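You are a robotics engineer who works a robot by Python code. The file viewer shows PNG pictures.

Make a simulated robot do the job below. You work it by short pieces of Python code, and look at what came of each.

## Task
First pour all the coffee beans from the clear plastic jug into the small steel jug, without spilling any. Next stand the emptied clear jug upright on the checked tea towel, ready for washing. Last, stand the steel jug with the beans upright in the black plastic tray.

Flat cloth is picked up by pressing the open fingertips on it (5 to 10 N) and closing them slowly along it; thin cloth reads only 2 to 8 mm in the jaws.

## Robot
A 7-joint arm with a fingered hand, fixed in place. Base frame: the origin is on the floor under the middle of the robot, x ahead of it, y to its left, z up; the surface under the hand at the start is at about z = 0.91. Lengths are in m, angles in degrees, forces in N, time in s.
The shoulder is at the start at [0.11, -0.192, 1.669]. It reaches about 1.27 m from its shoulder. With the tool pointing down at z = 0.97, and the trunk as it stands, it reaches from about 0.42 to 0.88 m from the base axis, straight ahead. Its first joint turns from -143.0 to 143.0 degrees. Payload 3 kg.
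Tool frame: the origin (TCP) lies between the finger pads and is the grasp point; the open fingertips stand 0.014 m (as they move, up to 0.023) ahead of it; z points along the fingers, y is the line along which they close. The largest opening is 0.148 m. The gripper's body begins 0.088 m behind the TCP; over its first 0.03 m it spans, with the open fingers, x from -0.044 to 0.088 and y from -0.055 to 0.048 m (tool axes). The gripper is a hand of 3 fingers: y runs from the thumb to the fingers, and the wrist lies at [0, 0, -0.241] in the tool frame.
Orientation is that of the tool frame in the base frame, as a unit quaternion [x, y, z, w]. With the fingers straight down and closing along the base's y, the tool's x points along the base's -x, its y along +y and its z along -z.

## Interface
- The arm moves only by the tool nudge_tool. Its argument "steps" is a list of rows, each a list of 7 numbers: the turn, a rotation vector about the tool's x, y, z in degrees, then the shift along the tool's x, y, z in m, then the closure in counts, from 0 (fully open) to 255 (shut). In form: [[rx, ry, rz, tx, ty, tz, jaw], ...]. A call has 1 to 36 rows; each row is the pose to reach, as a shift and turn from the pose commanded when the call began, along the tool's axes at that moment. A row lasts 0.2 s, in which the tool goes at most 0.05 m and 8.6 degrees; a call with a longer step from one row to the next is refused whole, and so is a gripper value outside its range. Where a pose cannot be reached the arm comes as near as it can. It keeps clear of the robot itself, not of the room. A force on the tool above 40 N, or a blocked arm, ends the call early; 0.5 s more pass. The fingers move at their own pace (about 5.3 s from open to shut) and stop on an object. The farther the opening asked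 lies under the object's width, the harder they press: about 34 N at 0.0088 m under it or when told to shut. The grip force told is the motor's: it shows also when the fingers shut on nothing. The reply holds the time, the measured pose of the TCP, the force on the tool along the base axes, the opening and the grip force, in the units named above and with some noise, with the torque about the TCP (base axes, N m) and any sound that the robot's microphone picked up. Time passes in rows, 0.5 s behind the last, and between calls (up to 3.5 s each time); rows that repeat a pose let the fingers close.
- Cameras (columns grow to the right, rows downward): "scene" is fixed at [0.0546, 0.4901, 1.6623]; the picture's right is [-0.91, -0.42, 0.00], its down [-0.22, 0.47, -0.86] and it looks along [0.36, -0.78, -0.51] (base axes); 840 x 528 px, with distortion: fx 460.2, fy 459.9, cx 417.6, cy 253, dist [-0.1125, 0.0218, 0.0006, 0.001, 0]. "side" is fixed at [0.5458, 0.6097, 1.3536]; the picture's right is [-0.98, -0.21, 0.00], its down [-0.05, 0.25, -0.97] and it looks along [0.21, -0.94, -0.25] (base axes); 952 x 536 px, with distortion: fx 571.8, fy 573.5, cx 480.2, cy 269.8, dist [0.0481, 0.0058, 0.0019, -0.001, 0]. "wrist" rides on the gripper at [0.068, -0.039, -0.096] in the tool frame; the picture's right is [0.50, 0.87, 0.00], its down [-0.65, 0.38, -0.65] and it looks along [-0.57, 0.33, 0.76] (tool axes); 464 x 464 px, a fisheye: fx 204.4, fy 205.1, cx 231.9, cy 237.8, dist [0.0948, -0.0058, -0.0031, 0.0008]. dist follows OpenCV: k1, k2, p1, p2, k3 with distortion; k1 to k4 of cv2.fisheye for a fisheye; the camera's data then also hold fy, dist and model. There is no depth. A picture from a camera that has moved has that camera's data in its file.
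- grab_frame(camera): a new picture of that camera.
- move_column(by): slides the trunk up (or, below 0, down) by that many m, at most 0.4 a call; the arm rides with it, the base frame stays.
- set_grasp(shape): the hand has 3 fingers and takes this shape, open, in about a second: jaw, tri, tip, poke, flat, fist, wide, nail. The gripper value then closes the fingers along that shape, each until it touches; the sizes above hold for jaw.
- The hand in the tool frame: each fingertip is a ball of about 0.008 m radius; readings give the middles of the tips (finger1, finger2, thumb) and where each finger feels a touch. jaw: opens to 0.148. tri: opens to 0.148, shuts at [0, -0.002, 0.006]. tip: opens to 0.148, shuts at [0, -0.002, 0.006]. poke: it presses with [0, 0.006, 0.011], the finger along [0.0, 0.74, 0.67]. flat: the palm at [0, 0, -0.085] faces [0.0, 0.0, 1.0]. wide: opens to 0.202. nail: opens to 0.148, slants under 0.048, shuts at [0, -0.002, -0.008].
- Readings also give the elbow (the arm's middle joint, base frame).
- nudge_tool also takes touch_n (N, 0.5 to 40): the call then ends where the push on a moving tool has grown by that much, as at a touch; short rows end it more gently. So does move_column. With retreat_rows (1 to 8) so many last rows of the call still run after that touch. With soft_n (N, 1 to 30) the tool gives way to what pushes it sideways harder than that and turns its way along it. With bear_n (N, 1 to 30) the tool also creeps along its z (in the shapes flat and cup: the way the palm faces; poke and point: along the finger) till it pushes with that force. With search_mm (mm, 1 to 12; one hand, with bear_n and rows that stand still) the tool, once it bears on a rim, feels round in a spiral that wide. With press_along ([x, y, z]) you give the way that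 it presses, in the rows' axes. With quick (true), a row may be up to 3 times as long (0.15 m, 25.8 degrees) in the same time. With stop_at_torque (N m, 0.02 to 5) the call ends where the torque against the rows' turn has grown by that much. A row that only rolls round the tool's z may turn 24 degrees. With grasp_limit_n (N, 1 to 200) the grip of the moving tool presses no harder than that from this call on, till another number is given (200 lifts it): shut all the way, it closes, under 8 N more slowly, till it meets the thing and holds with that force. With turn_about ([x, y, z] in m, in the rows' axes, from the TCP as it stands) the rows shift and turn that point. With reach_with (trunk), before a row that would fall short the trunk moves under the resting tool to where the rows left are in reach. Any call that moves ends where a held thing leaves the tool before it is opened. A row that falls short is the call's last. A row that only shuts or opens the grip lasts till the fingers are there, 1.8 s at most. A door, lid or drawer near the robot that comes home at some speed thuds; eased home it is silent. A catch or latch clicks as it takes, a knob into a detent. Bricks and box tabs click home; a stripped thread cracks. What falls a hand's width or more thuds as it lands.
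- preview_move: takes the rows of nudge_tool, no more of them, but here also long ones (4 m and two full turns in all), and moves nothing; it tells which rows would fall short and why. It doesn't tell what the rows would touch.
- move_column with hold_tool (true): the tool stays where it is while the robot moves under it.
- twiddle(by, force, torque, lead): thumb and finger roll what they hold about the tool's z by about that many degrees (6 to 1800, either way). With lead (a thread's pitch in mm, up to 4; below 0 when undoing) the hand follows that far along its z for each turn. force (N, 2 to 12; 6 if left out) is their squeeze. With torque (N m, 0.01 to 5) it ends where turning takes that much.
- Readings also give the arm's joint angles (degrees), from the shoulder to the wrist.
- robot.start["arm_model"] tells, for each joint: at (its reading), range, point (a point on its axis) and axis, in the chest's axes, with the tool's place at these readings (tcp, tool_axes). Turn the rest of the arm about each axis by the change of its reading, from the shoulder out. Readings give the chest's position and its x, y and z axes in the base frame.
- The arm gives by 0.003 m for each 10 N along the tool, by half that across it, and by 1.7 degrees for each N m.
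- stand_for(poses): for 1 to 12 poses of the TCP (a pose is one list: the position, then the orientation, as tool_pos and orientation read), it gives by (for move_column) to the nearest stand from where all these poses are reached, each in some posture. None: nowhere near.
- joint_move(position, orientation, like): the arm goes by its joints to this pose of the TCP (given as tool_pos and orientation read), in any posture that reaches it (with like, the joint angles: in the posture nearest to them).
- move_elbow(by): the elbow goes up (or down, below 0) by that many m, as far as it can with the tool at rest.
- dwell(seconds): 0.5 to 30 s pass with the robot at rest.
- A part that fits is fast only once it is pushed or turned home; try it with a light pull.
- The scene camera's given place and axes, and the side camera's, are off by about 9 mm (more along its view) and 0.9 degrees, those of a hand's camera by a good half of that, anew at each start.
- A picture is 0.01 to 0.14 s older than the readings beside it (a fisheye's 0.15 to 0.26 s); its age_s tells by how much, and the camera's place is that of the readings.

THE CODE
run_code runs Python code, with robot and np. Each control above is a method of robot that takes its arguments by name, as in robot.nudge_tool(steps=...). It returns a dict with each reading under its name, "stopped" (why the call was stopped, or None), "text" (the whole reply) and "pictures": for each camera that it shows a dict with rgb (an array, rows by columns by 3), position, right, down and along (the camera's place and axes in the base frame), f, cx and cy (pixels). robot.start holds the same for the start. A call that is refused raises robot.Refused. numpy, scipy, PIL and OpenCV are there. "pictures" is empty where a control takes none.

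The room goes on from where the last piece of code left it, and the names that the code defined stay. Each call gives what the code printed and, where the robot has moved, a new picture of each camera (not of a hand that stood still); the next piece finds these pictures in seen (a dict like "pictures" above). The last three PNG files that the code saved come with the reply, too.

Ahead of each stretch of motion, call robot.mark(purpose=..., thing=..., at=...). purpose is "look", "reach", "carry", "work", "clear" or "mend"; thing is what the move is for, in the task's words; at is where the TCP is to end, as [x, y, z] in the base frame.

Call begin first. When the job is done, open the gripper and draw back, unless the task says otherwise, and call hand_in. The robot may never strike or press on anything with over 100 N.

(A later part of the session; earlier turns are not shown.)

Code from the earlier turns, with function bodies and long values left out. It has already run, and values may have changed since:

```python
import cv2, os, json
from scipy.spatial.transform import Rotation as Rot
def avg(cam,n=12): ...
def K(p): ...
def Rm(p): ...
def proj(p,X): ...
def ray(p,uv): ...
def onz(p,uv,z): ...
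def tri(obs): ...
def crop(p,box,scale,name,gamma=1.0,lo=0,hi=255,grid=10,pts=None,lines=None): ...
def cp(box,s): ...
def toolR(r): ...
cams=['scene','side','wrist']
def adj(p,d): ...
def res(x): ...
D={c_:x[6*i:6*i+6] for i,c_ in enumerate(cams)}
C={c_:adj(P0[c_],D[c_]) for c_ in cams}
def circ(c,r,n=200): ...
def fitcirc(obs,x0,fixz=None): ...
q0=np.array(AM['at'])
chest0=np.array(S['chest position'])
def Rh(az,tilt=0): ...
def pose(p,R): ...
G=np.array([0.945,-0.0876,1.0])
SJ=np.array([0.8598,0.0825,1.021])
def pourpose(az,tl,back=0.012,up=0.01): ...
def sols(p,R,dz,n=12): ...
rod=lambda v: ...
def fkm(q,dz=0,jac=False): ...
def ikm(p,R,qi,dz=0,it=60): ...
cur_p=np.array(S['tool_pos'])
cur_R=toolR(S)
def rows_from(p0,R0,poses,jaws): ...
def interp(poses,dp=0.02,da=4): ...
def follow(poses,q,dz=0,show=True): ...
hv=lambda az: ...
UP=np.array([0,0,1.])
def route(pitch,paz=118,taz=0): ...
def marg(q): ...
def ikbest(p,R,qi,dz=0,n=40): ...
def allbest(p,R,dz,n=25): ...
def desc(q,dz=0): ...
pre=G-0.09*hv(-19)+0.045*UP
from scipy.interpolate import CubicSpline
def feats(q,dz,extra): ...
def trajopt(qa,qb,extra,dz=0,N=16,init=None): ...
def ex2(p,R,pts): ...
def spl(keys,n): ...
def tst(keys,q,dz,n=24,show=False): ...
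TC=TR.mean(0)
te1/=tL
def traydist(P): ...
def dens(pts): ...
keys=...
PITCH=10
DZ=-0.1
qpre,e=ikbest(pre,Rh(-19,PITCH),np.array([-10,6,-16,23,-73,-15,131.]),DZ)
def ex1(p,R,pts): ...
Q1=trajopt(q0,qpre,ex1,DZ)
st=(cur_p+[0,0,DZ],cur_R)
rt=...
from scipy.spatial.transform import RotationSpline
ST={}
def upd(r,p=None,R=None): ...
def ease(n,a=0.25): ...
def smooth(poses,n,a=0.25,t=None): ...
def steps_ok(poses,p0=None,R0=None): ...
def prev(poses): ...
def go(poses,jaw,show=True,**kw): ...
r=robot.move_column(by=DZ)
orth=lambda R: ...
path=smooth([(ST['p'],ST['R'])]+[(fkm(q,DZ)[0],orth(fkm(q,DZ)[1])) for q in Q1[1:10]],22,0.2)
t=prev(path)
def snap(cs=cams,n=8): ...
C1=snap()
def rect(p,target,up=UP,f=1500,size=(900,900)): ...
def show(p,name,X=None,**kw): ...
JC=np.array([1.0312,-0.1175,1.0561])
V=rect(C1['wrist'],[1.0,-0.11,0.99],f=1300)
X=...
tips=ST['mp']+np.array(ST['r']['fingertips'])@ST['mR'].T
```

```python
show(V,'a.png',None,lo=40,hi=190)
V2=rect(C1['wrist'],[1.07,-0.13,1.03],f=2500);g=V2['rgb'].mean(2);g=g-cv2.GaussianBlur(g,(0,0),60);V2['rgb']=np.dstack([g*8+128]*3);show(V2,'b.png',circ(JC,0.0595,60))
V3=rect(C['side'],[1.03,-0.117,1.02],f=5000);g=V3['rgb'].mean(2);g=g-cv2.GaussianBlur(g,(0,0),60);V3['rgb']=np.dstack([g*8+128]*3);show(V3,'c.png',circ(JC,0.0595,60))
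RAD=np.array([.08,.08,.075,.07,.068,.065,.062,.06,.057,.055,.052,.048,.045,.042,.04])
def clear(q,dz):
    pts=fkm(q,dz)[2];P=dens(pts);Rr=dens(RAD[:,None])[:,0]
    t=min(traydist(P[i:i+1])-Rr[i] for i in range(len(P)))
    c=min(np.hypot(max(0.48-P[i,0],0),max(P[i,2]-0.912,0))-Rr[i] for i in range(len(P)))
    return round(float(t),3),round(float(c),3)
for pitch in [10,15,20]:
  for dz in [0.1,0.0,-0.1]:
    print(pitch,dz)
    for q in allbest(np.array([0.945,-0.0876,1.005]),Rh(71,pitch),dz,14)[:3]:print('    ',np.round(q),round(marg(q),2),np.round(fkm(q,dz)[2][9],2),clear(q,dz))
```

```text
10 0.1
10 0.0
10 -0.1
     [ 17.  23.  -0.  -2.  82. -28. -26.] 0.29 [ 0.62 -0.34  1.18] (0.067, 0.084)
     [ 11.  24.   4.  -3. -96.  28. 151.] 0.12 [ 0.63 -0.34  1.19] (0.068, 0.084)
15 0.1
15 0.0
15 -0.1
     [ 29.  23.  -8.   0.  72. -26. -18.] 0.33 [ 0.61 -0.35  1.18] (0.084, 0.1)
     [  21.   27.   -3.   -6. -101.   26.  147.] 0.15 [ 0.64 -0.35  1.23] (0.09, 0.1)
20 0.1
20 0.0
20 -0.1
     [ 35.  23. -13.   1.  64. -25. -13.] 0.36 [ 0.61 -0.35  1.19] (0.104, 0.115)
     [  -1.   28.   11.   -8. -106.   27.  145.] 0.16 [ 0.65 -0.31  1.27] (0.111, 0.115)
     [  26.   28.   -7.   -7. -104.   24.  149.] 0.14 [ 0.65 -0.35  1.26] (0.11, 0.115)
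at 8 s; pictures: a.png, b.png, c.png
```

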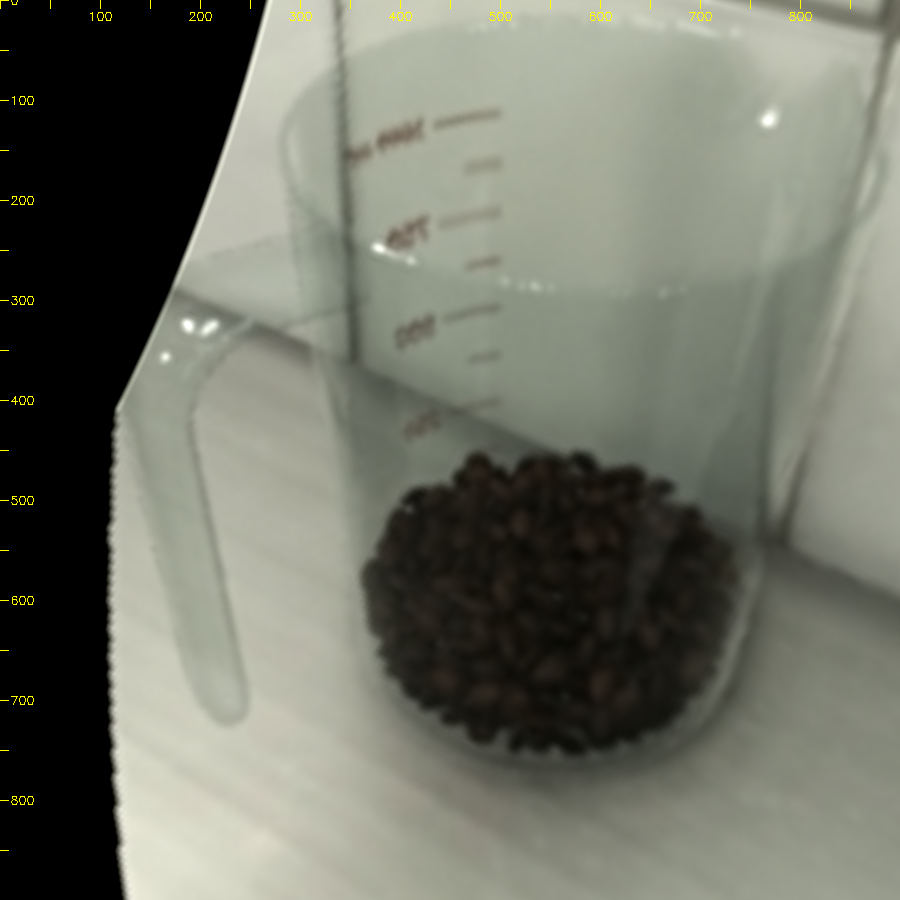

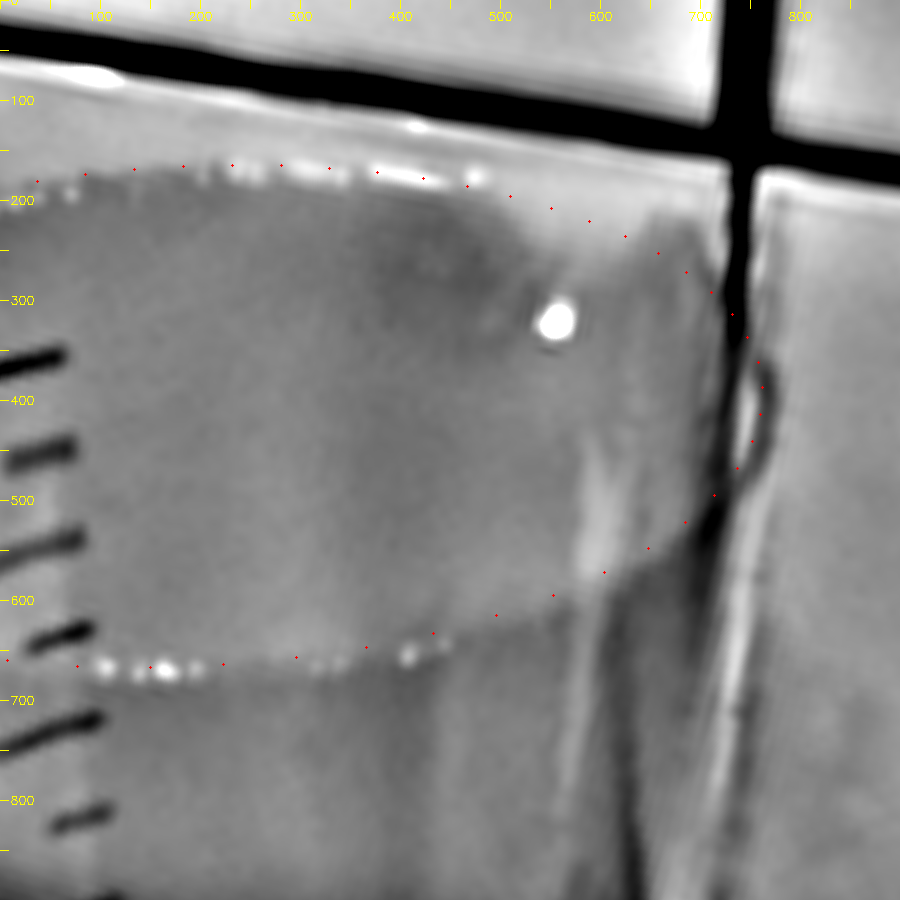

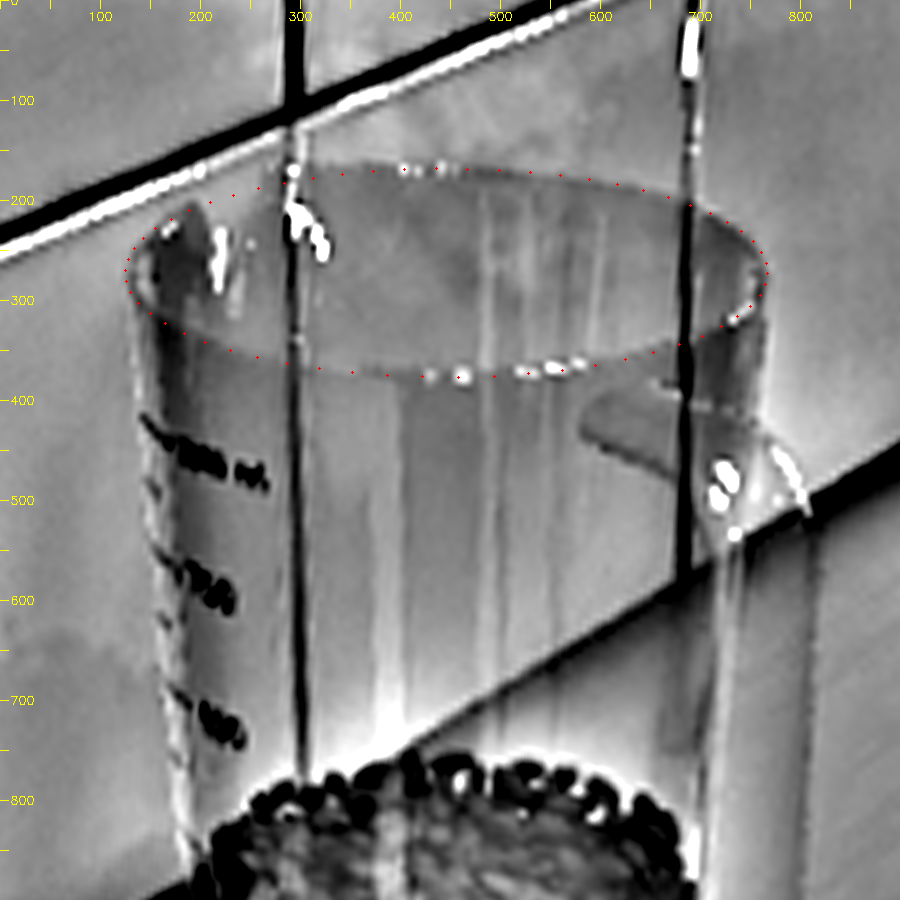

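```python
a=cp((335,180),7)
def onplane(p,uv,P,n):
    d=ray(p,uv);return p['position']+d*((P-p['position'])@n)/(d@n)
for ang,ps in [(30,[(548,290),(324,272),(192,342),(132,411)]),(-90,[(668,525),(558,715),(421,752),(332,789)])]:
    er=ST['mR']@np.array([np.cos(np.radians(ang)),np.sin(np.radians(ang)),0]);ez=ST['mR'][:,2]
    Xs=np.array([onplane(C1['side'],a(*u),ST['mp'],np.cross(er,ez)) for u in ps])-ST['mp']
    rz=np.c_[Xs@er,Xs@ez];dd=np.diff(rz,axis=0);print(rz,np.linalg.norm(dd,axis=1),np.degrees(np.arctan2(dd[:,0],dd[:,1])))
# handle centre line from its edges in four views
def vline(obs):
    A=[];b=[]
    for p,uv in obs:
        d=ray(p,uv)[:2];n=np.array([-d[1],d[0]])/np.linalg.norm(d);A.append(n);b.append(n@p['position'][:2])
    x=np.linalg.lstsq(np.array(A),np.array(b),rcond=None)[0];return x,np.array(A)@x-b
print(vline([(V3,(757.5,700)),(C['scene'],cp((135,295),11)(712,150)),(C['wrist'],cp((260,225),12)(670,315)),(V,(180,520))]))
for nm,p,u1,u2 in [('side',V3,(707,700),(808,700)),('scene',C['scene'],cp((135,295),11)(660,150),cp((135,295),11)(765,150)),('w',V,(153,520),(208,520))]:
    d1=ray(p,u1);d2=ray(p,u2);a1=np.arctan2(d1[1],d1[0]);a2=np.arctan2(d2[1],d2[0]);print(nm,np.degrees(a1),abs(a1-a2)*np.linalg.norm(p['position'][:2]-G[:2]))
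# body radius toward the handle, from the silhouette
for uv in [(283,160),(305,300),(325,400),(340,500),(350,600)]:
    d=ray(V,uv);o=V['position'];t=((JC[:2]-o[:2])@d[:2])/(d[:2]@d[:2]);P=o+t*d;print('w',P[2].round(3),np.linalg.norm(P[:2]-JC[:2]).round(4))
for uv in [(128,330),(141,500),(160,700),(178,880),(766,330),(757,420),(745,570),(730,720)]:
    d=ray(V3,uv);o=V3['position'];t=((JC[:2]-o[:2])@d[:2])/(d[:2]@d[:2]);P=o+t*d;print('s',P[2].round(3),np.linalg.norm(P[:2]-JC[:2]).round(4))
```

```text
[[ 0.0366 -0.0928]
 [ 0.0675 -0.0489]
 [ 0.0669 -0.0144]
 [ 0.058   0.0057]] [0.0537 0.0345 0.022 ] [ 35.1424  -1.0968 -23.694 ]
[[ 0.0356 -0.0922]
 [ 0.067  -0.0489]
 [ 0.0591 -0.0162]
 [ 0.0569  0.0063]] [0.0535 0.0336 0.0226] [ 35.9078 -13.6457  -5.4104]
(array([ 0.944, -0.084]), array([ 0.0009, -0.0009,  0.    ,  0.0004]))
side -59.25044529657093 0.017726498232159812
scene -32.38237603491568 0.021583170911266603
w 52.22434761807185 0.010286998168361372
w 1.053 0.0573
w 1.02 0.0553
w 0.992 0.0527
w 0.962 0.0509
w 0.927 0.0502
s 1.045 0.0592
s 1.011 0.0575
s 0.97 0.0548
s 0.931 0.0521
s 1.045 0.0595
s 1.027 0.0582
s 0.997 0.0566
s 0.966 0.0544
at 8 s; pictures: none, as the robot has not moved
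```

```python
PITCH=8;AZ=69
H=np.array([0.9437,-0.0837,0.985]);Rg=Rh(AZ,PITCH)
G=H-Rg@np.array([0,-0.004,0.005]);print(G)
pre=G-0.045*Rg[:,2]
Rmid=ST['R']@rod(Rot.from_matrix(ST['R'].T@Rg).as_rotvec()*0.55)
path=smooth([(ST['p'],ST['R']),(np.array([0.915,-0.2,1.04]),Rmid),(pre,Rg)],18)
print(steps_ok(path),prev(path+[(G,Rg)]))
q=ST['q']
for p,R in path[1::2]+[(G,Rg)]:
    q,e=ikm(p,R,q,ST['dz']);print(desc(q,ST['dz']),round(e,3),clear(q,ST['dz']))
for nm,p in [('pre',pre),('G',G)]:
  qq,e=ikm(p,Rg,q,ST['dz']);nv0=None
  print(nm)
  for sg in [1,-1]:
    q2=qq.copy();nv0=None
    for k in range(16):
        nv=np.linalg.svd(fkm(q2,ST['dz'],True)[2])[2][-1]
        nv=nv*np.sign(nv[0])*sg if nv0 is None else nv*np.sign(nv@nv0);nv0=nv
        q2,e=ikm(p,Rg,q2+6*nv,ST['dz'])
        if k%2:print('  ',np.round(q2),np.round(fkm(q2,ST['dz'])[2][9],2),clear(q2,ST['dz']))
```

```text
[ 0.9457 -0.0898  0.9857]
(np.float64(0.016641911514487077), np.float64(4.822132557268619)) every row is in reach
[ 0.914 -0.265  1.117] az 49 tilt 27 roll 41 q [ 44.   8. -30.  24.  -3. -30. -16.] minz 1.134 maxx 0.766 0.0 (0.1, 0.174)
[ 0.914 -0.251  1.099] az 50 tilt 24 roll 36 q [ 49.   8. -31.  22.   0. -30. -15.] minz 1.134 maxx 0.773 0.0 (0.098, 0.174)
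[ 0.913 -0.231  1.073] az 53 tilt 20 roll 28 q [ 57.   8. -32.  19.   6. -30. -13.] minz 1.134 maxx 0.786 0.0 (0.098, 0.172)
[ 0.914 -0.21   1.05 ] az 56 tilt 16 roll 21 q [ 65.   9. -32.  14.  13. -29. -11.] minz 1.117 maxx 0.800 0.0 (0.101, 0.165)
[ 0.916 -0.19   1.031] az 59 tilt 12 roll 15 q [ 71.  13. -31.   8.  28. -25. -11.] minz 1.089 maxx 0.816 0.0 (0.081, 0.137)
[ 0.92  -0.17   1.015] az 62 tilt 8 roll 9 q [ 62.  17. -25.   4.  48. -24. -15.] minz 1.064 maxx 0.832 0.0 (0.066, 0.112)
[ 0.925 -0.149  1.002] az 66 tilt 4 roll 4 q [ 47.  19. -16.   3.  64. -26. -18.] minz 1.039 maxx 0.850 0.0 (0.057, 0.087)
[ 0.928 -0.136  0.995] az 68 tilt 1 roll 1 q [ 33.  21.  -8.   0.  77. -27. -24.] minz 1.023 maxx 0.861 0.0 (0.051, 0.071)
[ 0.93  -0.131  0.992] az 69 tilt 0 roll 0 q [ 25.  22.  -3.  -1.  81. -28. -27.] minz 1.017 maxx 0.865 0.0 (0.05, 0.065)
[ 0.943 -0.089  0.987] az 69 tilt 0 roll 0 q [ 12.  22.   3.  -1.  86. -28. -27.] minz 1.013 maxx 0.878 0.004 (0.038, 0.061)
pre
   [ 22.  21.  -1.   1.  82. -29. -24.] [ 0.59 -0.37  1.14] (0.049, 0.065)
   [ 24.  23.  -2.  -2.  82. -28. -30.] [ 0.6  -0.38  1.17] (0.051, 0.065)
   [ 16.  24.   3.  -4.  85. -29. -34.] [ 0.61 -0.37  1.18] (0.052, 0.065)
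   [  8.  23.   8.  -3.  87. -30. -31.] [ 0.61 -0.36  1.17] (0.051, 0.065)
   [ 10.  21.   7.   0.  88. -30. -24.] [ 0.59 -0.36  1.15] (0.049, 0.065)
   [ 18.  21.   1.   1.  84. -29. -23.] [ 0.59 -0.37  1.14] (0.049, 0.065)
   [ 25.  22.  -3.  -1.  82. -28. -27.] [ 0.6  -0.38  1.16] (0.05, 0.065)
   [ 20.  24.   0.  -4.  84. -28. -33.] [ 0.61 -0.38  1.18] (0.051, 0.065)
   [  7.  22.   8.  -2.  88. -30. -28.] [ 0.6  -0.36  1.16] (0.05, 0.065)
   [ 12.  24.   5.  -4.  85. -29. -34.] [ 0.61 -0.37  1.18] (0.051, 0.065)
   [ 22.  24.  -1.  -3.  83. -28. -32.] [ 0.61 -0.38  1.18] (0.051, 0.065)
   [ 24.  22.  -2.  -0.  82. -28. -26.] [ 0.59 -0.38  1.15] (0.05, 0.065)
   [ 17.  21.   2.   1.  85. -29. -23.] [ 0.59 -0.37  1.14] (0.049, 0.065)
   [  8.  22.   7.  -0.  88. -30. -26.] [ 0.6  -0.36  1.15] (0.049, 0.065)
   [  9.  23.   7.  -3.  86. -30. -32.] [ 0.61 -0.36  1.17] (0.051, 0.065)
   [ 18.  24.   2.  -4.  84. -29. -34.] [ 0.61 -0.37  1.18] (0.052, 0.065)
G
   [ 12.  22.   3.  -1.  86. -28. -27.] [ 0.61 -0.34  1.15] (0.038, 0.061)
   [ 12.  22.   3.  -1.  86. -28. -27.] [ 0.61 -0.34  1.15] (0.038, 0.061)
   [ 12.  22.   3.  -1.  86. -28. -27.] [ 0.61 -0.34  1.15] (0.038, 0.061)
   [ 12.  22.   3.  -1.  86. -28. -27.] [ 0.61 -0.34  1.15] (0.038, 0.061)
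   [ 12.  22.   3.  -1.  86. -28. -27.] [ 0.61 -0.34  1.15] (0.038, 0.061)
   [ 12.  22.   3.  -1.  86. -28. -27.] [ 0.61 -0.34  1.15] (0.038, 0.061)
   [ 12.  22.   3.  -1.  86. -28. -27.] [ 0.61 -0.34  1.15] (0.038, 0.061)
   [ 12.  22.   3.  -1.  86. -28. -27.] [ 0.61 -0.34  1.15] (0.038, 0.061)
   [ 12.  22.   3.  -1.  86. -28. -27.] [ 0.61 -0.34  1.15] (0.038, 0.061)
   [ 12.  22.   3.  -1.  86. -28. -27.] [ 0.61 -0.34  1.15] (0.038, 0.061)
   [ 12.  22.   3.  -1.  86. -28. -27.] [ 0.61 -0.34  1.15] (0.038, 0.061)
   [ 12.  22.   3.  -1.  86. -28. -27.] [ 0.61 -0.34  1.15] (0.038, 0.061)
   [ 12.  22.   3.  -1.  86. -28. -27.] [ 0.61 -0.34  1.15] (0.038, 0.061)
   [ 12.  22.   3.  -1.  86. -28. -27.] [ 0.61 -0.34  1.15] (0.038, 0.061)
   [ 12.  22.   3.  -1.  86. -28. -27.] [ 0.61 -0.34  1.15] (0.038, 0.061)
   [ 12.  22.   3.  -1.  86. -28. -27.] [ 0.61 -0.34  1.15] (0.038, 0.061)
at 8 s; pictures: scene, wrist, side
```

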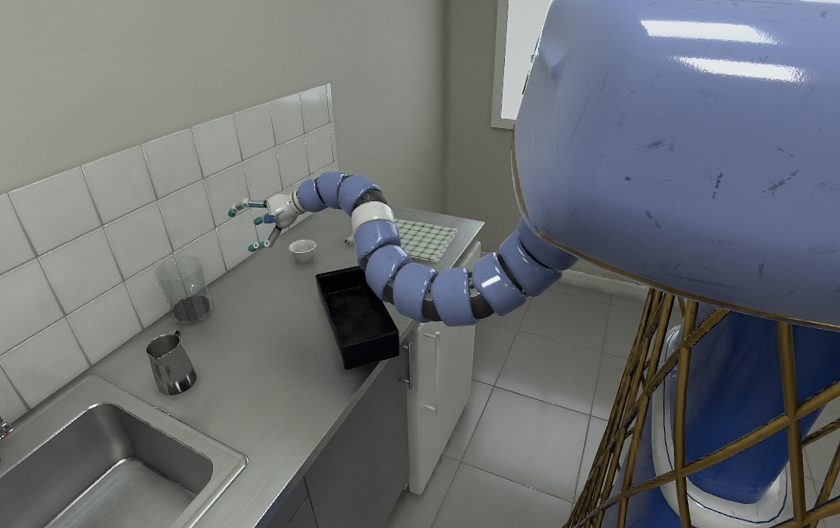

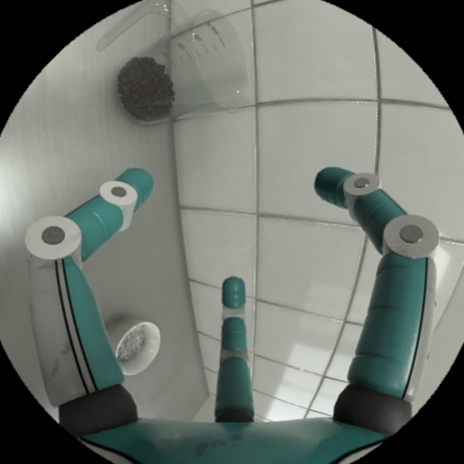

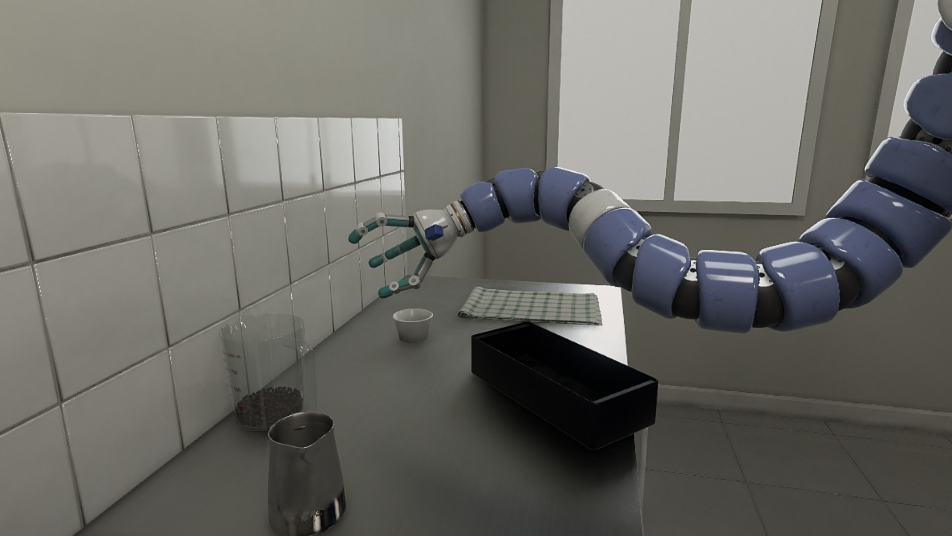

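```python
# jug frame: columns = spout direction, left, up; origin on the axis at the rim plane
def Rjug(hz,tl):
    h=hv(hz);t=np.radians(tl);s=np.cos(t)*h-np.sin(t)*UP;u=np.sin(t)*h+np.cos(t)*UP
    return np.c_[s,np.cross(u,s),u]
J0=Rjug(-21,0);HOLD={'p':Rg.T@(JC-G),'R':Rg.T@J0}
def tool_for(Pj,Rj,pt=np.zeros(3)):
    R=Rj@HOLD['R'].T;return np.array(Pj)-Rj@pt-R@HOLD['p'],R
LIP=np.array([0.0595,0,0])
def Rtop(a): # tool down, tool x at azimuth a
    x=hv(a);z=-UP;return np.c_[x,np.cross(z,x),z]
for dz in [-0.15]:
    KP={'G':(G,Rg)}
    for hz in [-21,0,15]:
        for tl in [70,130]: KP[f'pour{hz},{tl}']=tool_for(SJ+[0,0,0.05 if tl<90 else 0],Rjug(hz,tl),LIP)
    for hz in [-50,-70,-90,-135]: KP[f'towel{hz}']=tool_for([0.70,-0.73,1.06],Rjug(hz,0))
    for a_ in [60,120,180]:
        KP[f'steel{a_}']=(np.array([0.86,0.0825,0.995]),Rtop(a_));KP[f'tray{a_}']=(np.array([0.62,-0.287,1.0]),Rtop(a_));KP[f'trayup{a_}']=(np.array([0.62,-0.287,1.1]),Rtop(a_))
    for k,(p,R) in KP.items():
        print(k,p)
        for q in allbest(p,R,dz,12)[:3]:print('    ',np.round(q),round(marg(q),2),np.round(fkm(q,dz)[2][9],2),clear(q,dz))
```

```text
G [ 0.9457 -0.0898  0.9857]
     [ 35.  22. -11.   1.  76. -26. -19.] 0.34 [ 0.6  -0.36  1.12] (0.035, 0.059)
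pour-21,70 [0.7487 0.1201 1.1872]
     [-12.  10.  18.  25. -74.  22. -69.] 0.44 [ 0.49 -0.27  1.06] (0.025, 0.088)
     [ -9.  10.  14.  25. 100. -23. 113.] 0.34 [ 0.49 -0.26  1.05] (0.012, 0.078)
pour-21,130 [0.8973 0.063  1.1806]
     [-10.  16.  13.  14. -70.  26. -36.] 0.33 [ 0.57 -0.25  1.09] (0.045, 0.115)
     [ 35.  16. -21.  12.  66. -27. 140.] 0.19 [ 0.57 -0.24  1.1 ] (0.063, 0.133)
     [-130.  -17.   29.   -6.   63.   25.  -49.] 0.08 [ 0.57 -0.26  1.14] (0.102, 0.172)
pour0,70 [0.7426 0.0777 1.1872]
     [-12.  14.  17.  17. -62.  33. -86.] 0.16 [ 0.55 -0.27  1.1 ] (0.046, 0.114)
     [ -7.  14.  12.  18. 112. -33.  96.] 0.15 [ 0.55 -0.27  1.09] (0.036, 0.105)
     [141. -13. -34. -11. 139.  34. -96.] 0.0 [ 0.53 -0.26  1.14] (0.095, 0.165)
pour0,130 [0.9018 0.0777 1.1806]
pour15,70 [0.7478 0.0476 1.1872]
     [ 47.  26. -26.   0.  75. -36.  62.] 0.09 [ 0.62 -0.32  1.24] (0.192, 0.244)
     [-137.  -22.   23.   -5.   71.   37. -108.] 0.03 [ 0.61 -0.3   1.19] (0.156, 0.226)
     [-16.  36.  20. -13.  50. -39.  28.] 0.0 [ 0.66 -0.25  1.37] (0.229, 0.244)
pour15,130 [0.9016 0.0888 1.1806]
towel-50 [ 0.6386 -0.6643  0.9896]
     [ 98.  24. -18.  -4.  68. -31. -29.] 0.2 [ 0.25 -0.69  1.16] (0.352, 0.063)
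     [  91.   27.  -14.   -8. -107.   31.  142.] 0.18 [ 0.27 -0.71  1.2 ] (0.352, 0.063)
     [-80. -21.  18.  -1.  62.  33. 161.] 0.06 [ 0.25 -0.67  1.12] (0.352, 0.063)
towel-70 [ 0.6648 -0.6472  0.9896]
     [ 54.  10.  11.  17. 100. -28.  12.] 0.29 [ 0.23 -0.55  0.99] (0.262, 0.063)
     [119.  28. -35. -11.  97. -22. -47.] 0.02 [ 0.23 -0.65  1.21] (0.292, 0.063)
     [ 30.  33.  32. -17.  61. -29. -61.] 0.01 [ 0.31 -0.64  1.26] (0.292, 0.063)
towel-90 [ 0.6952 -0.6402  0.9896]
     [ 51.   6.   9.  23.  84. -19.  30.] 0.49 [ 0.23 -0.47  0.96] (0.225, 0.063)
towel-135 [ 0.7601 -0.6631  0.9896]
     [ 45.   4. -16.  24. -24.  -9.  82.] 0.48 [ 0.39 -0.27  0.97] (0.029, 0.035)
     [ 31.   5.  -1.  25. 153.  11. -67.] 0.07 [ 0.35 -0.33  0.94] (0.068, 0.036)
steel60 [0.86   0.0825 0.995 ]
     [-54.  30.  23.   1.   0. -31.  38.] 0.2 [0.6  0.05 1.33] (0.317, 0.224)
     [ 137.  -24.  -17.  -10.   11.   38. -135.] 0.0 [0.61 0.01 1.26] (0.217, 0.224)
tray60 [ 0.62  -0.287  1.   ]
trayup60 [ 0.62  -0.287  1.1  ]
steel120 [0.86   0.0825 0.995 ]
     [ 14.  30. -23.   1.  -0. -31.   2.] 0.2 [ 0.64 -0.06  1.33] (0.28, 0.224)
     [-54.  30.  23.   1.   0. -31. -22.] 0.2 [0.6  0.05 1.33] (0.318, 0.224)
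     [137. -24. -17. -10.  11.  38. 165.] 0.0 [0.61 0.01 1.26] (0.217, 0.224)
tray120 [ 0.62  -0.287  1.   ]
trayup120 [ 0.62  -0.287  1.1  ]
steel180 [0.86   0.0825 0.995 ]
     [ 14.  30. -23.   1.  -0. -31. -58.] 0.2 [ 0.64 -0.06  1.33] (0.281, 0.224)
     [-54.  30.  23.   1.   0. -31. -82.] 0.2 [0.6  0.05 1.33] (0.318, 0.224)
tray180 [ 0.62  -0.287  1.   ]
trayup180 [ 0.62  -0.287  1.1  ]
at 8 s; pictures: none, as the robot has not moved
```

```python
for dz in [0.0]:
    KP={}
    for hz in [-40,-21,-5]:
        for tl in [70,100,135]: KP[f'pour{hz},{tl}']=tool_for(SJ+[0,0,0.05 if tl<90 else 0],Rjug(hz,tl),LIP)
    for hz in [-70,-90,-135]: KP[f'towel{hz}']=tool_for([0.70,-0.73,1.06],Rjug(hz,0))
    for a_ in [120]:
        KP[f'steel{a_}']=(np.array([0.86,0.0825,0.995]),Rtop(a_))
        for s in [0,0.03,0.06]:
            xy=TC+s*te1
            KP[f'tray{s}']=(np.array([*xy,1.0]),Rtop(a_));KP[f'trayup{s}']=(np.array([*xy,1.09]),Rtop(a_))
    for k,(p,R) in KP.items():
        print(k,p,robot.stand_for(poses=[pose(p,R)])['by'])
        for q in allbest(p,R,dz,12)[:3]:print('    ',np.round(q),round(marg(q),2),np.round(fkm(q,dz)[2][9],2),clear(q,dz))
```

```text
pour-40,70 [0.7669 0.1542 1.1872] 0.0
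     [-24.   4.  17.  25. -89.  12. -70.] 0.45 [ 0.4  -0.23  1.13] (0.097, 0.173)
     [ -6.   4.  -2.  26.  63. -20. 104.] 0.4 [ 0.38 -0.14  1.1 ] (0.095, 0.157)
pour-40,100 [0.8235 0.1068 1.1803] 0.0
     [-19.   6.  15.  21. -73.  14. -63.] 0.55 [ 0.43 -0.23  1.12] (0.086, 0.159)
     [  9.   6. -10.  22.  65. -22. 116.] 0.32 [ 0.42 -0.14  1.11] (0.086, 0.15)
     [137.  -3. -31. -17. 153.  11. -83.] 0.0 [ 0.44 -0.26  1.17] (0.139, 0.209)
pour-40,135 [0.8995 0.043  1.1764] 0.0
     [-15.  10.  13.  15. -63.  18. -46.] 0.55 [ 0.48 -0.24  1.13] (0.095, 0.165)
     [ 29.   9. -18.  15.  64. -23. 134.] 0.22 [ 0.48 -0.18  1.14] (0.1, 0.17)
     [125.  -7. -32.  -7. -17. -19. 118.] 0.1 [ 0.48 -0.23  1.19] (0.129, 0.196)
pour-21,70 [0.7487 0.1201 1.1872] 0.0
     [-16.   7.  16.  21. -70.  22. -91.] 0.44 [ 0.45 -0.25  1.14] (0.105, 0.174)
     [ -8.   7.   9.  22.  98. -24.  91.] 0.38 [ 0.44 -0.23  1.12] (0.088, 0.16)
pour-21,100 [0.8176 0.0936 1.1803] 0.0
     [-16.  11.  15.  15. -65.  25. -75.] 0.36 [ 0.5  -0.24  1.15] (0.115, 0.185)
     [ -1.  11.   4.  16.  96. -26. 108.] 0.32 [ 0.5  -0.23  1.14] (0.099, 0.169)
     [ 61.  22. -34.  -6.  82. -21.  64.] 0.06 [ 0.55 -0.3   1.3 ] (0.172, 0.221)
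pour-21,135 [0.9102 0.0581 1.1764] -0.1
     [ 32.  21. -16.  -1.  88. -25. 107.] 0.35 [ 0.6  -0.28  1.25] (0.154, 0.199)
     [ 10.  17.  -2.   7. -86.  27. -58.] 0.3 [ 0.58 -0.25  1.19] (0.134, 0.197)
pour-5,70 [0.7426 0.088  1.1872] 0.0
     [ -16.   11.   16.   15.  -65.   31. -102.] 0.21 [ 0.5  -0.26  1.17] (0.131, 0.201)
     [ -8.  11.  11.  16. 107. -31.  80.] 0.19 [ 0.5  -0.26  1.16] (0.121, 0.191)
     [-29.  34.  30. -16.  56. -32.  12.] 0.04 [ 0.62 -0.23  1.42] (0.207, 0.244)
pour-5,100 [0.8161 0.0815 1.1803] 0.0
     [ 38.  22. -19.  -1.  76. -29.  76.] 0.24 [ 0.6  -0.29  1.28] (0.182, 0.221)
     [  38.   22.  -19.   -1. -104.   30. -104.] 0.24 [ 0.6  -0.29  1.27] (0.181, 0.221)
     [  5.  16.   1.   9. -88.  33. -84.] 0.15 [ 0.57 -0.25  1.19] (0.151, 0.219)
pour-5,135 [0.915  0.0729 1.1764] -0.3
towel-70 [ 0.6648 -0.6472  0.9896] -0.1
     [ 62.  11.   4.  10.  89. -28. -14.] 0.27 [ 0.25 -0.54  1.1 ] (0.292, 0.063)
     [ -71.  -15.   21.    0. -123.  -25.  -31.] 0.25 [ 0.23 -0.59  1.17] (0.292, 0.063)
     [ 35.  24.  20. -10.  90. -32. -57.] 0.19 [ 0.34 -0.61  1.25] (0.292, 0.063)
towel-90 [ 0.6952 -0.6402  0.9896] 0.0
     [ 60.   6.   0.  17.  83. -20.  -1.] 0.49 [ 0.25 -0.43  1.06] (0.225, 0.063)
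     [116.  20. -30. -12. 106. -16. -73.] 0.17 [ 0.24 -0.59  1.22] (0.225, 0.063)
     [ -52.  -15.   32.    9. -100.  -14.  -58.] 0.12 [ 0.22 -0.56  1.19] (0.225, 0.063)
towel-135 [ 0.7601 -0.6631  0.9896] 0.0
     [ 54.   4. -15.  16.  54.   1.   8.] 0.6 [ 0.37 -0.29  1.07] (0.068, 0.063)
     [-89.   1.  30. -12.  89.   5. 111.] 0.18 [ 0.4  -0.28  1.12] (0.068, 0.063)
     [ 41.   5.  -7.  17. -83.  -3. 161.] 0.06 [ 0.35 -0.31  1.05] (0.068, 0.063)
steel120 [0.86   0.0825 0.995 ] -0.2
     [-40.  27.  13.  -0.   5. -26. -17.] 0.32 [0.62 0.03 1.38] (0.374, 0.224)
     [ -0.  27. -13.  -0.  -5. -26.  -3.] 0.32 [ 0.64 -0.03  1.38] (0.361, 0.224)
tray0 [ 0.6027 -0.2699  1.    ] 0.1
     [ 18.   5. -31.  30. 106.  39. 102.] 0.0 [ 0.43 -0.08  1.25] (0.159, 0.229)
     [ -0.   5.  31.  30.  74. -39.  -0.] 0.0 [ 0.38 -0.4   1.25] (0.159, 0.229)
trayup0 [ 0.6027 -0.2699  1.09  ] 0.2
tray0.03 [ 0.6242 -0.2908  1.    ] 0.1
     [ 24.   6. -31.  28. -71. -39. -77.] 0.0 [ 0.45 -0.1   1.25] (0.159, 0.229)
     [ 24.   6. -31.  28. 109.  39. 103.] 0.0 [ 0.45 -0.1   1.25] (0.159, 0.229)
trayup0.03 [ 0.6242 -0.2908  1.09  ] 0.2
tray0.06 [ 0.6458 -0.3116  1.    ] 0.1
     [ 29.   7. -31.  27. 112.  39. 105.] 0.0 [ 0.46 -0.13  1.25] (0.159, 0.229)
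     [ -3.   7.  31.  27.  68. -39. -10.] 0.0 [ 0.4  -0.4   1.25] (0.159, 0.229)
     [ 29.   7. -31.  27. -68. -39. -75.] 0.0 [ 0.46 -0.13  1.25] (0.159, 0.229)
trayup0.06 [ 0.6458 -0.3116  1.09  ] 0.2
at 8 s; pictures: scene, wrist, side
```

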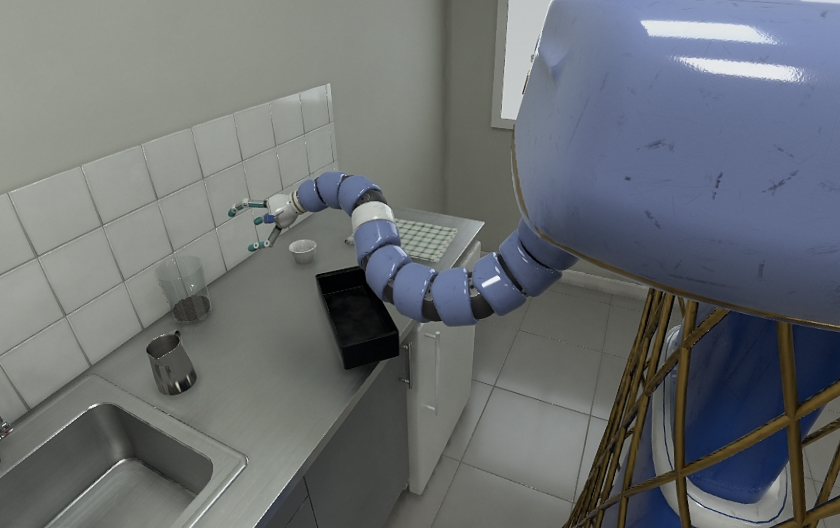

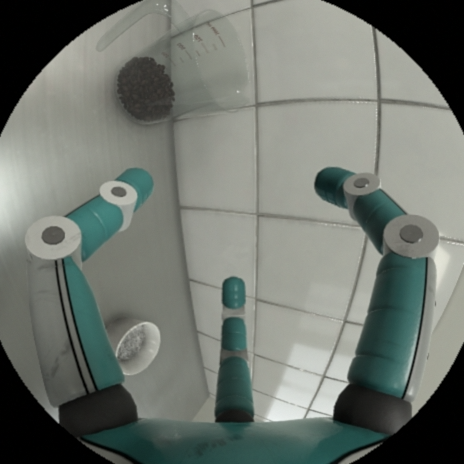

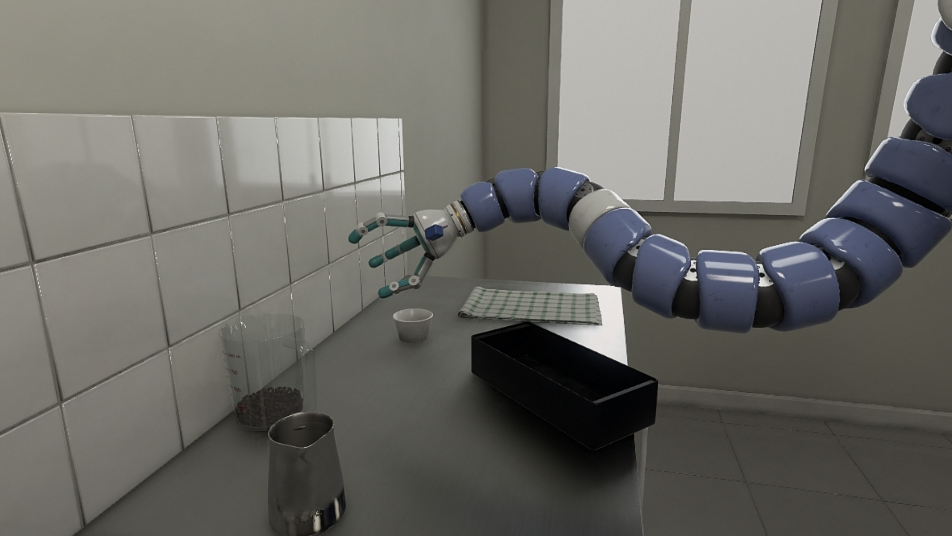

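```python
robot.mark(purpose='reach',thing='clear plastic jug',at=[float(v) for v in G])
Rmid=ST['R']@rod(Rot.from_matrix(ST['R'].T@Rg).as_rotvec()*0.58)
path=smooth([(ST['p'],ST['R']),(np.array([0.915,-0.2,1.065]),Rmid),(pre+0.04*UP,Rg)],17)
t=prev(path);print(steps_ok(path),t)
if 'every row' in t:
    go(path,np.minimum(np.linspace(93,215,17),192))
    print(clear(ST['q'],ST['dz']),clear(ST['q'],ST['dz']-0.04))
    if ST['r']['stopped'] is None and min(clear(ST['q'],ST['dz']-0.04))>0.025 and np.linalg.norm(ST['mp']-path[-1][0])<0.004:
        r=robot.move_column(by=-0.04);upd(r);print(r['text'],pre)
```

```text
(np.float64(0.014572596471128955), np.float64(5.47711156526457)) every row is in reach
time_s: 12.6
tool_pos: [0.9307, -0.1316, 1.0304]
orientation: [0.621, 0.428, 0.541, -0.37]
ft_force: [0.2, 0.2, 0.7]
torque: [0.0, 0.01, 0.01]
gripper_width: 0.0359
grasp_force: 0.1
shape: jaw
fingertips: [[0.0217, 0.013, 0.0062], [-0.0222, 0.0126, 0.0057], [-0.0003, -0.0258, 0.0057]]
joint angles: [40.3, 20.9, -12.5, 1.6, 72.6, -27.0, -17.6]
elbow: [0.5784, -0.3901, 1.1571]
joints allow a turn about the tool's z of: [210.0, -160.0]
trunk travel left (down, up): [-0.686, 0.204]
chest position: [0.0028, -0.0034, 1.484]
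chest axes: [[1.0, 0.0001, -0.0021], [-0.0001, 1.0, 0.002], [0.0021, -0.002, 1.0]]
(0.074, 0.105) (0.045, 0.065)
time_s: 13.7
tool_pos: [0.929, -0.1302, 0.992]
orientation: [0.621, 0.429, 0.541, -0.371]
ft_force: [0.5, -0.3, 0.8]
torque: [0.01, -0.01, -0.03]
gripper_width: 0.036
grasp_force: 0.0
shape: jaw
fingertips: [[0.0217, 0.013, 0.0062], [-0.0221, 0.0125, 0.0056], [-0.0003, -0.0258, 0.0057]]
joint angles: [41.2, 20.9, -13.1, 1.6, 72.2, -26.9, -17.4]
elbow: [0.5752, -0.39, 1.1189]
trunk travel left (down, up): [-0.646, 0.244]
chest position: [0.0024, -0.0028, 1.4449]
chest axes: [[1.0, 0.0, -0.0021], [0.0, 1.0, 0.002], [0.0021, -0.002, 1.0]] [ 0.9297 -0.1314  0.992 ]
at 14 s; pictures: scene, wrist, side
```

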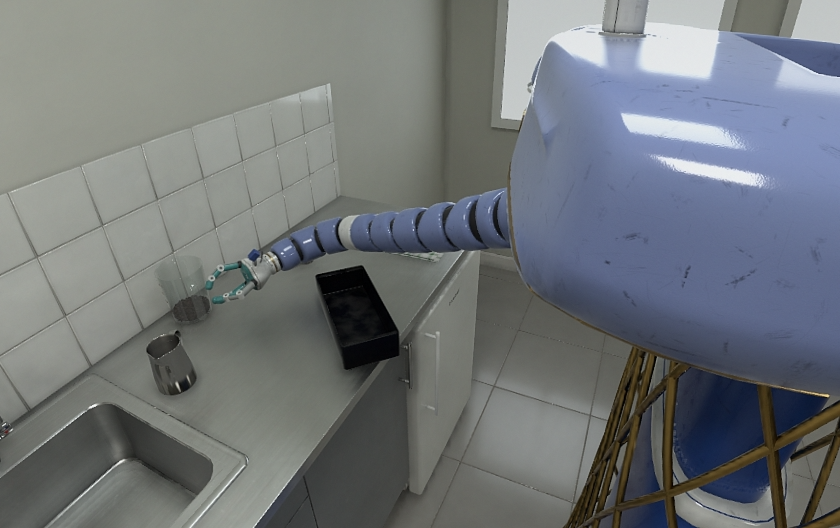

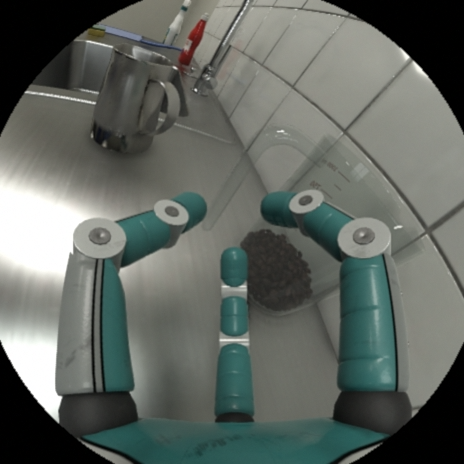

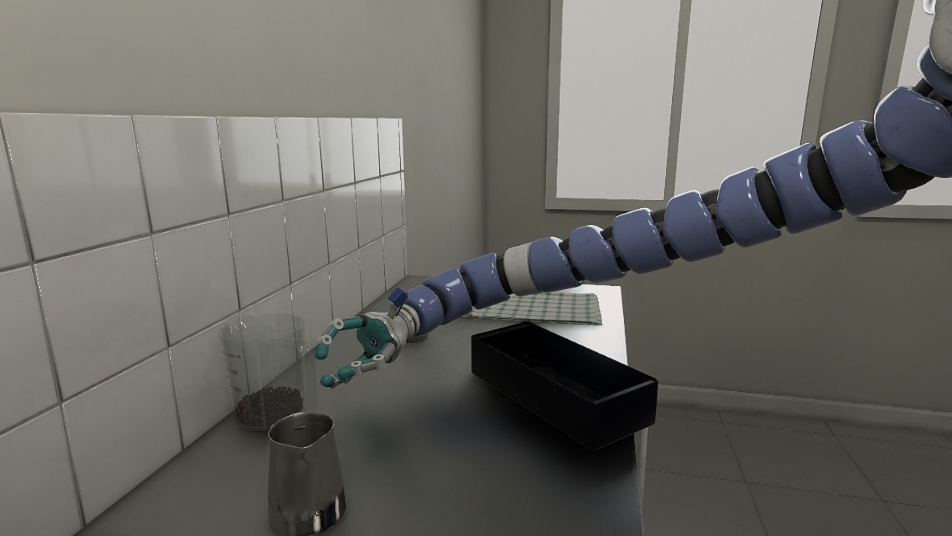

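```python
C2=snap();ST2=dict(ST)
tips=ST['mp']+np.array(ST['r']['fingertips'])@ST['mR'].T
X=np.vstack([circ(JC,0.0595,90),circ([JC[0],JC[1],0.913],0.051,60),np.linspace([*H[:2],1.04],[*H[:2],0.94],21),tips,circ(SJ,0.0346,40),circ([SJ[0],SJ[1],0.913],0.043,40)])
Va=rect(C2['wrist'],[0.97,-0.095,0.99],f=700);show(Va,'a.png',X,lo=40,hi=170)
Vb=rect(C2['wrist'],[0.875,0.06,0.97],f=1500);show(Vb,'b.png',X,lo=10,hi=200)
crop(C2['side'],(205,280,430,450),5,'c.png',0.8,pts=proj(C2['side'],X))
```

```text
at 14 s; pictures: a.png, b.png, c.png
```

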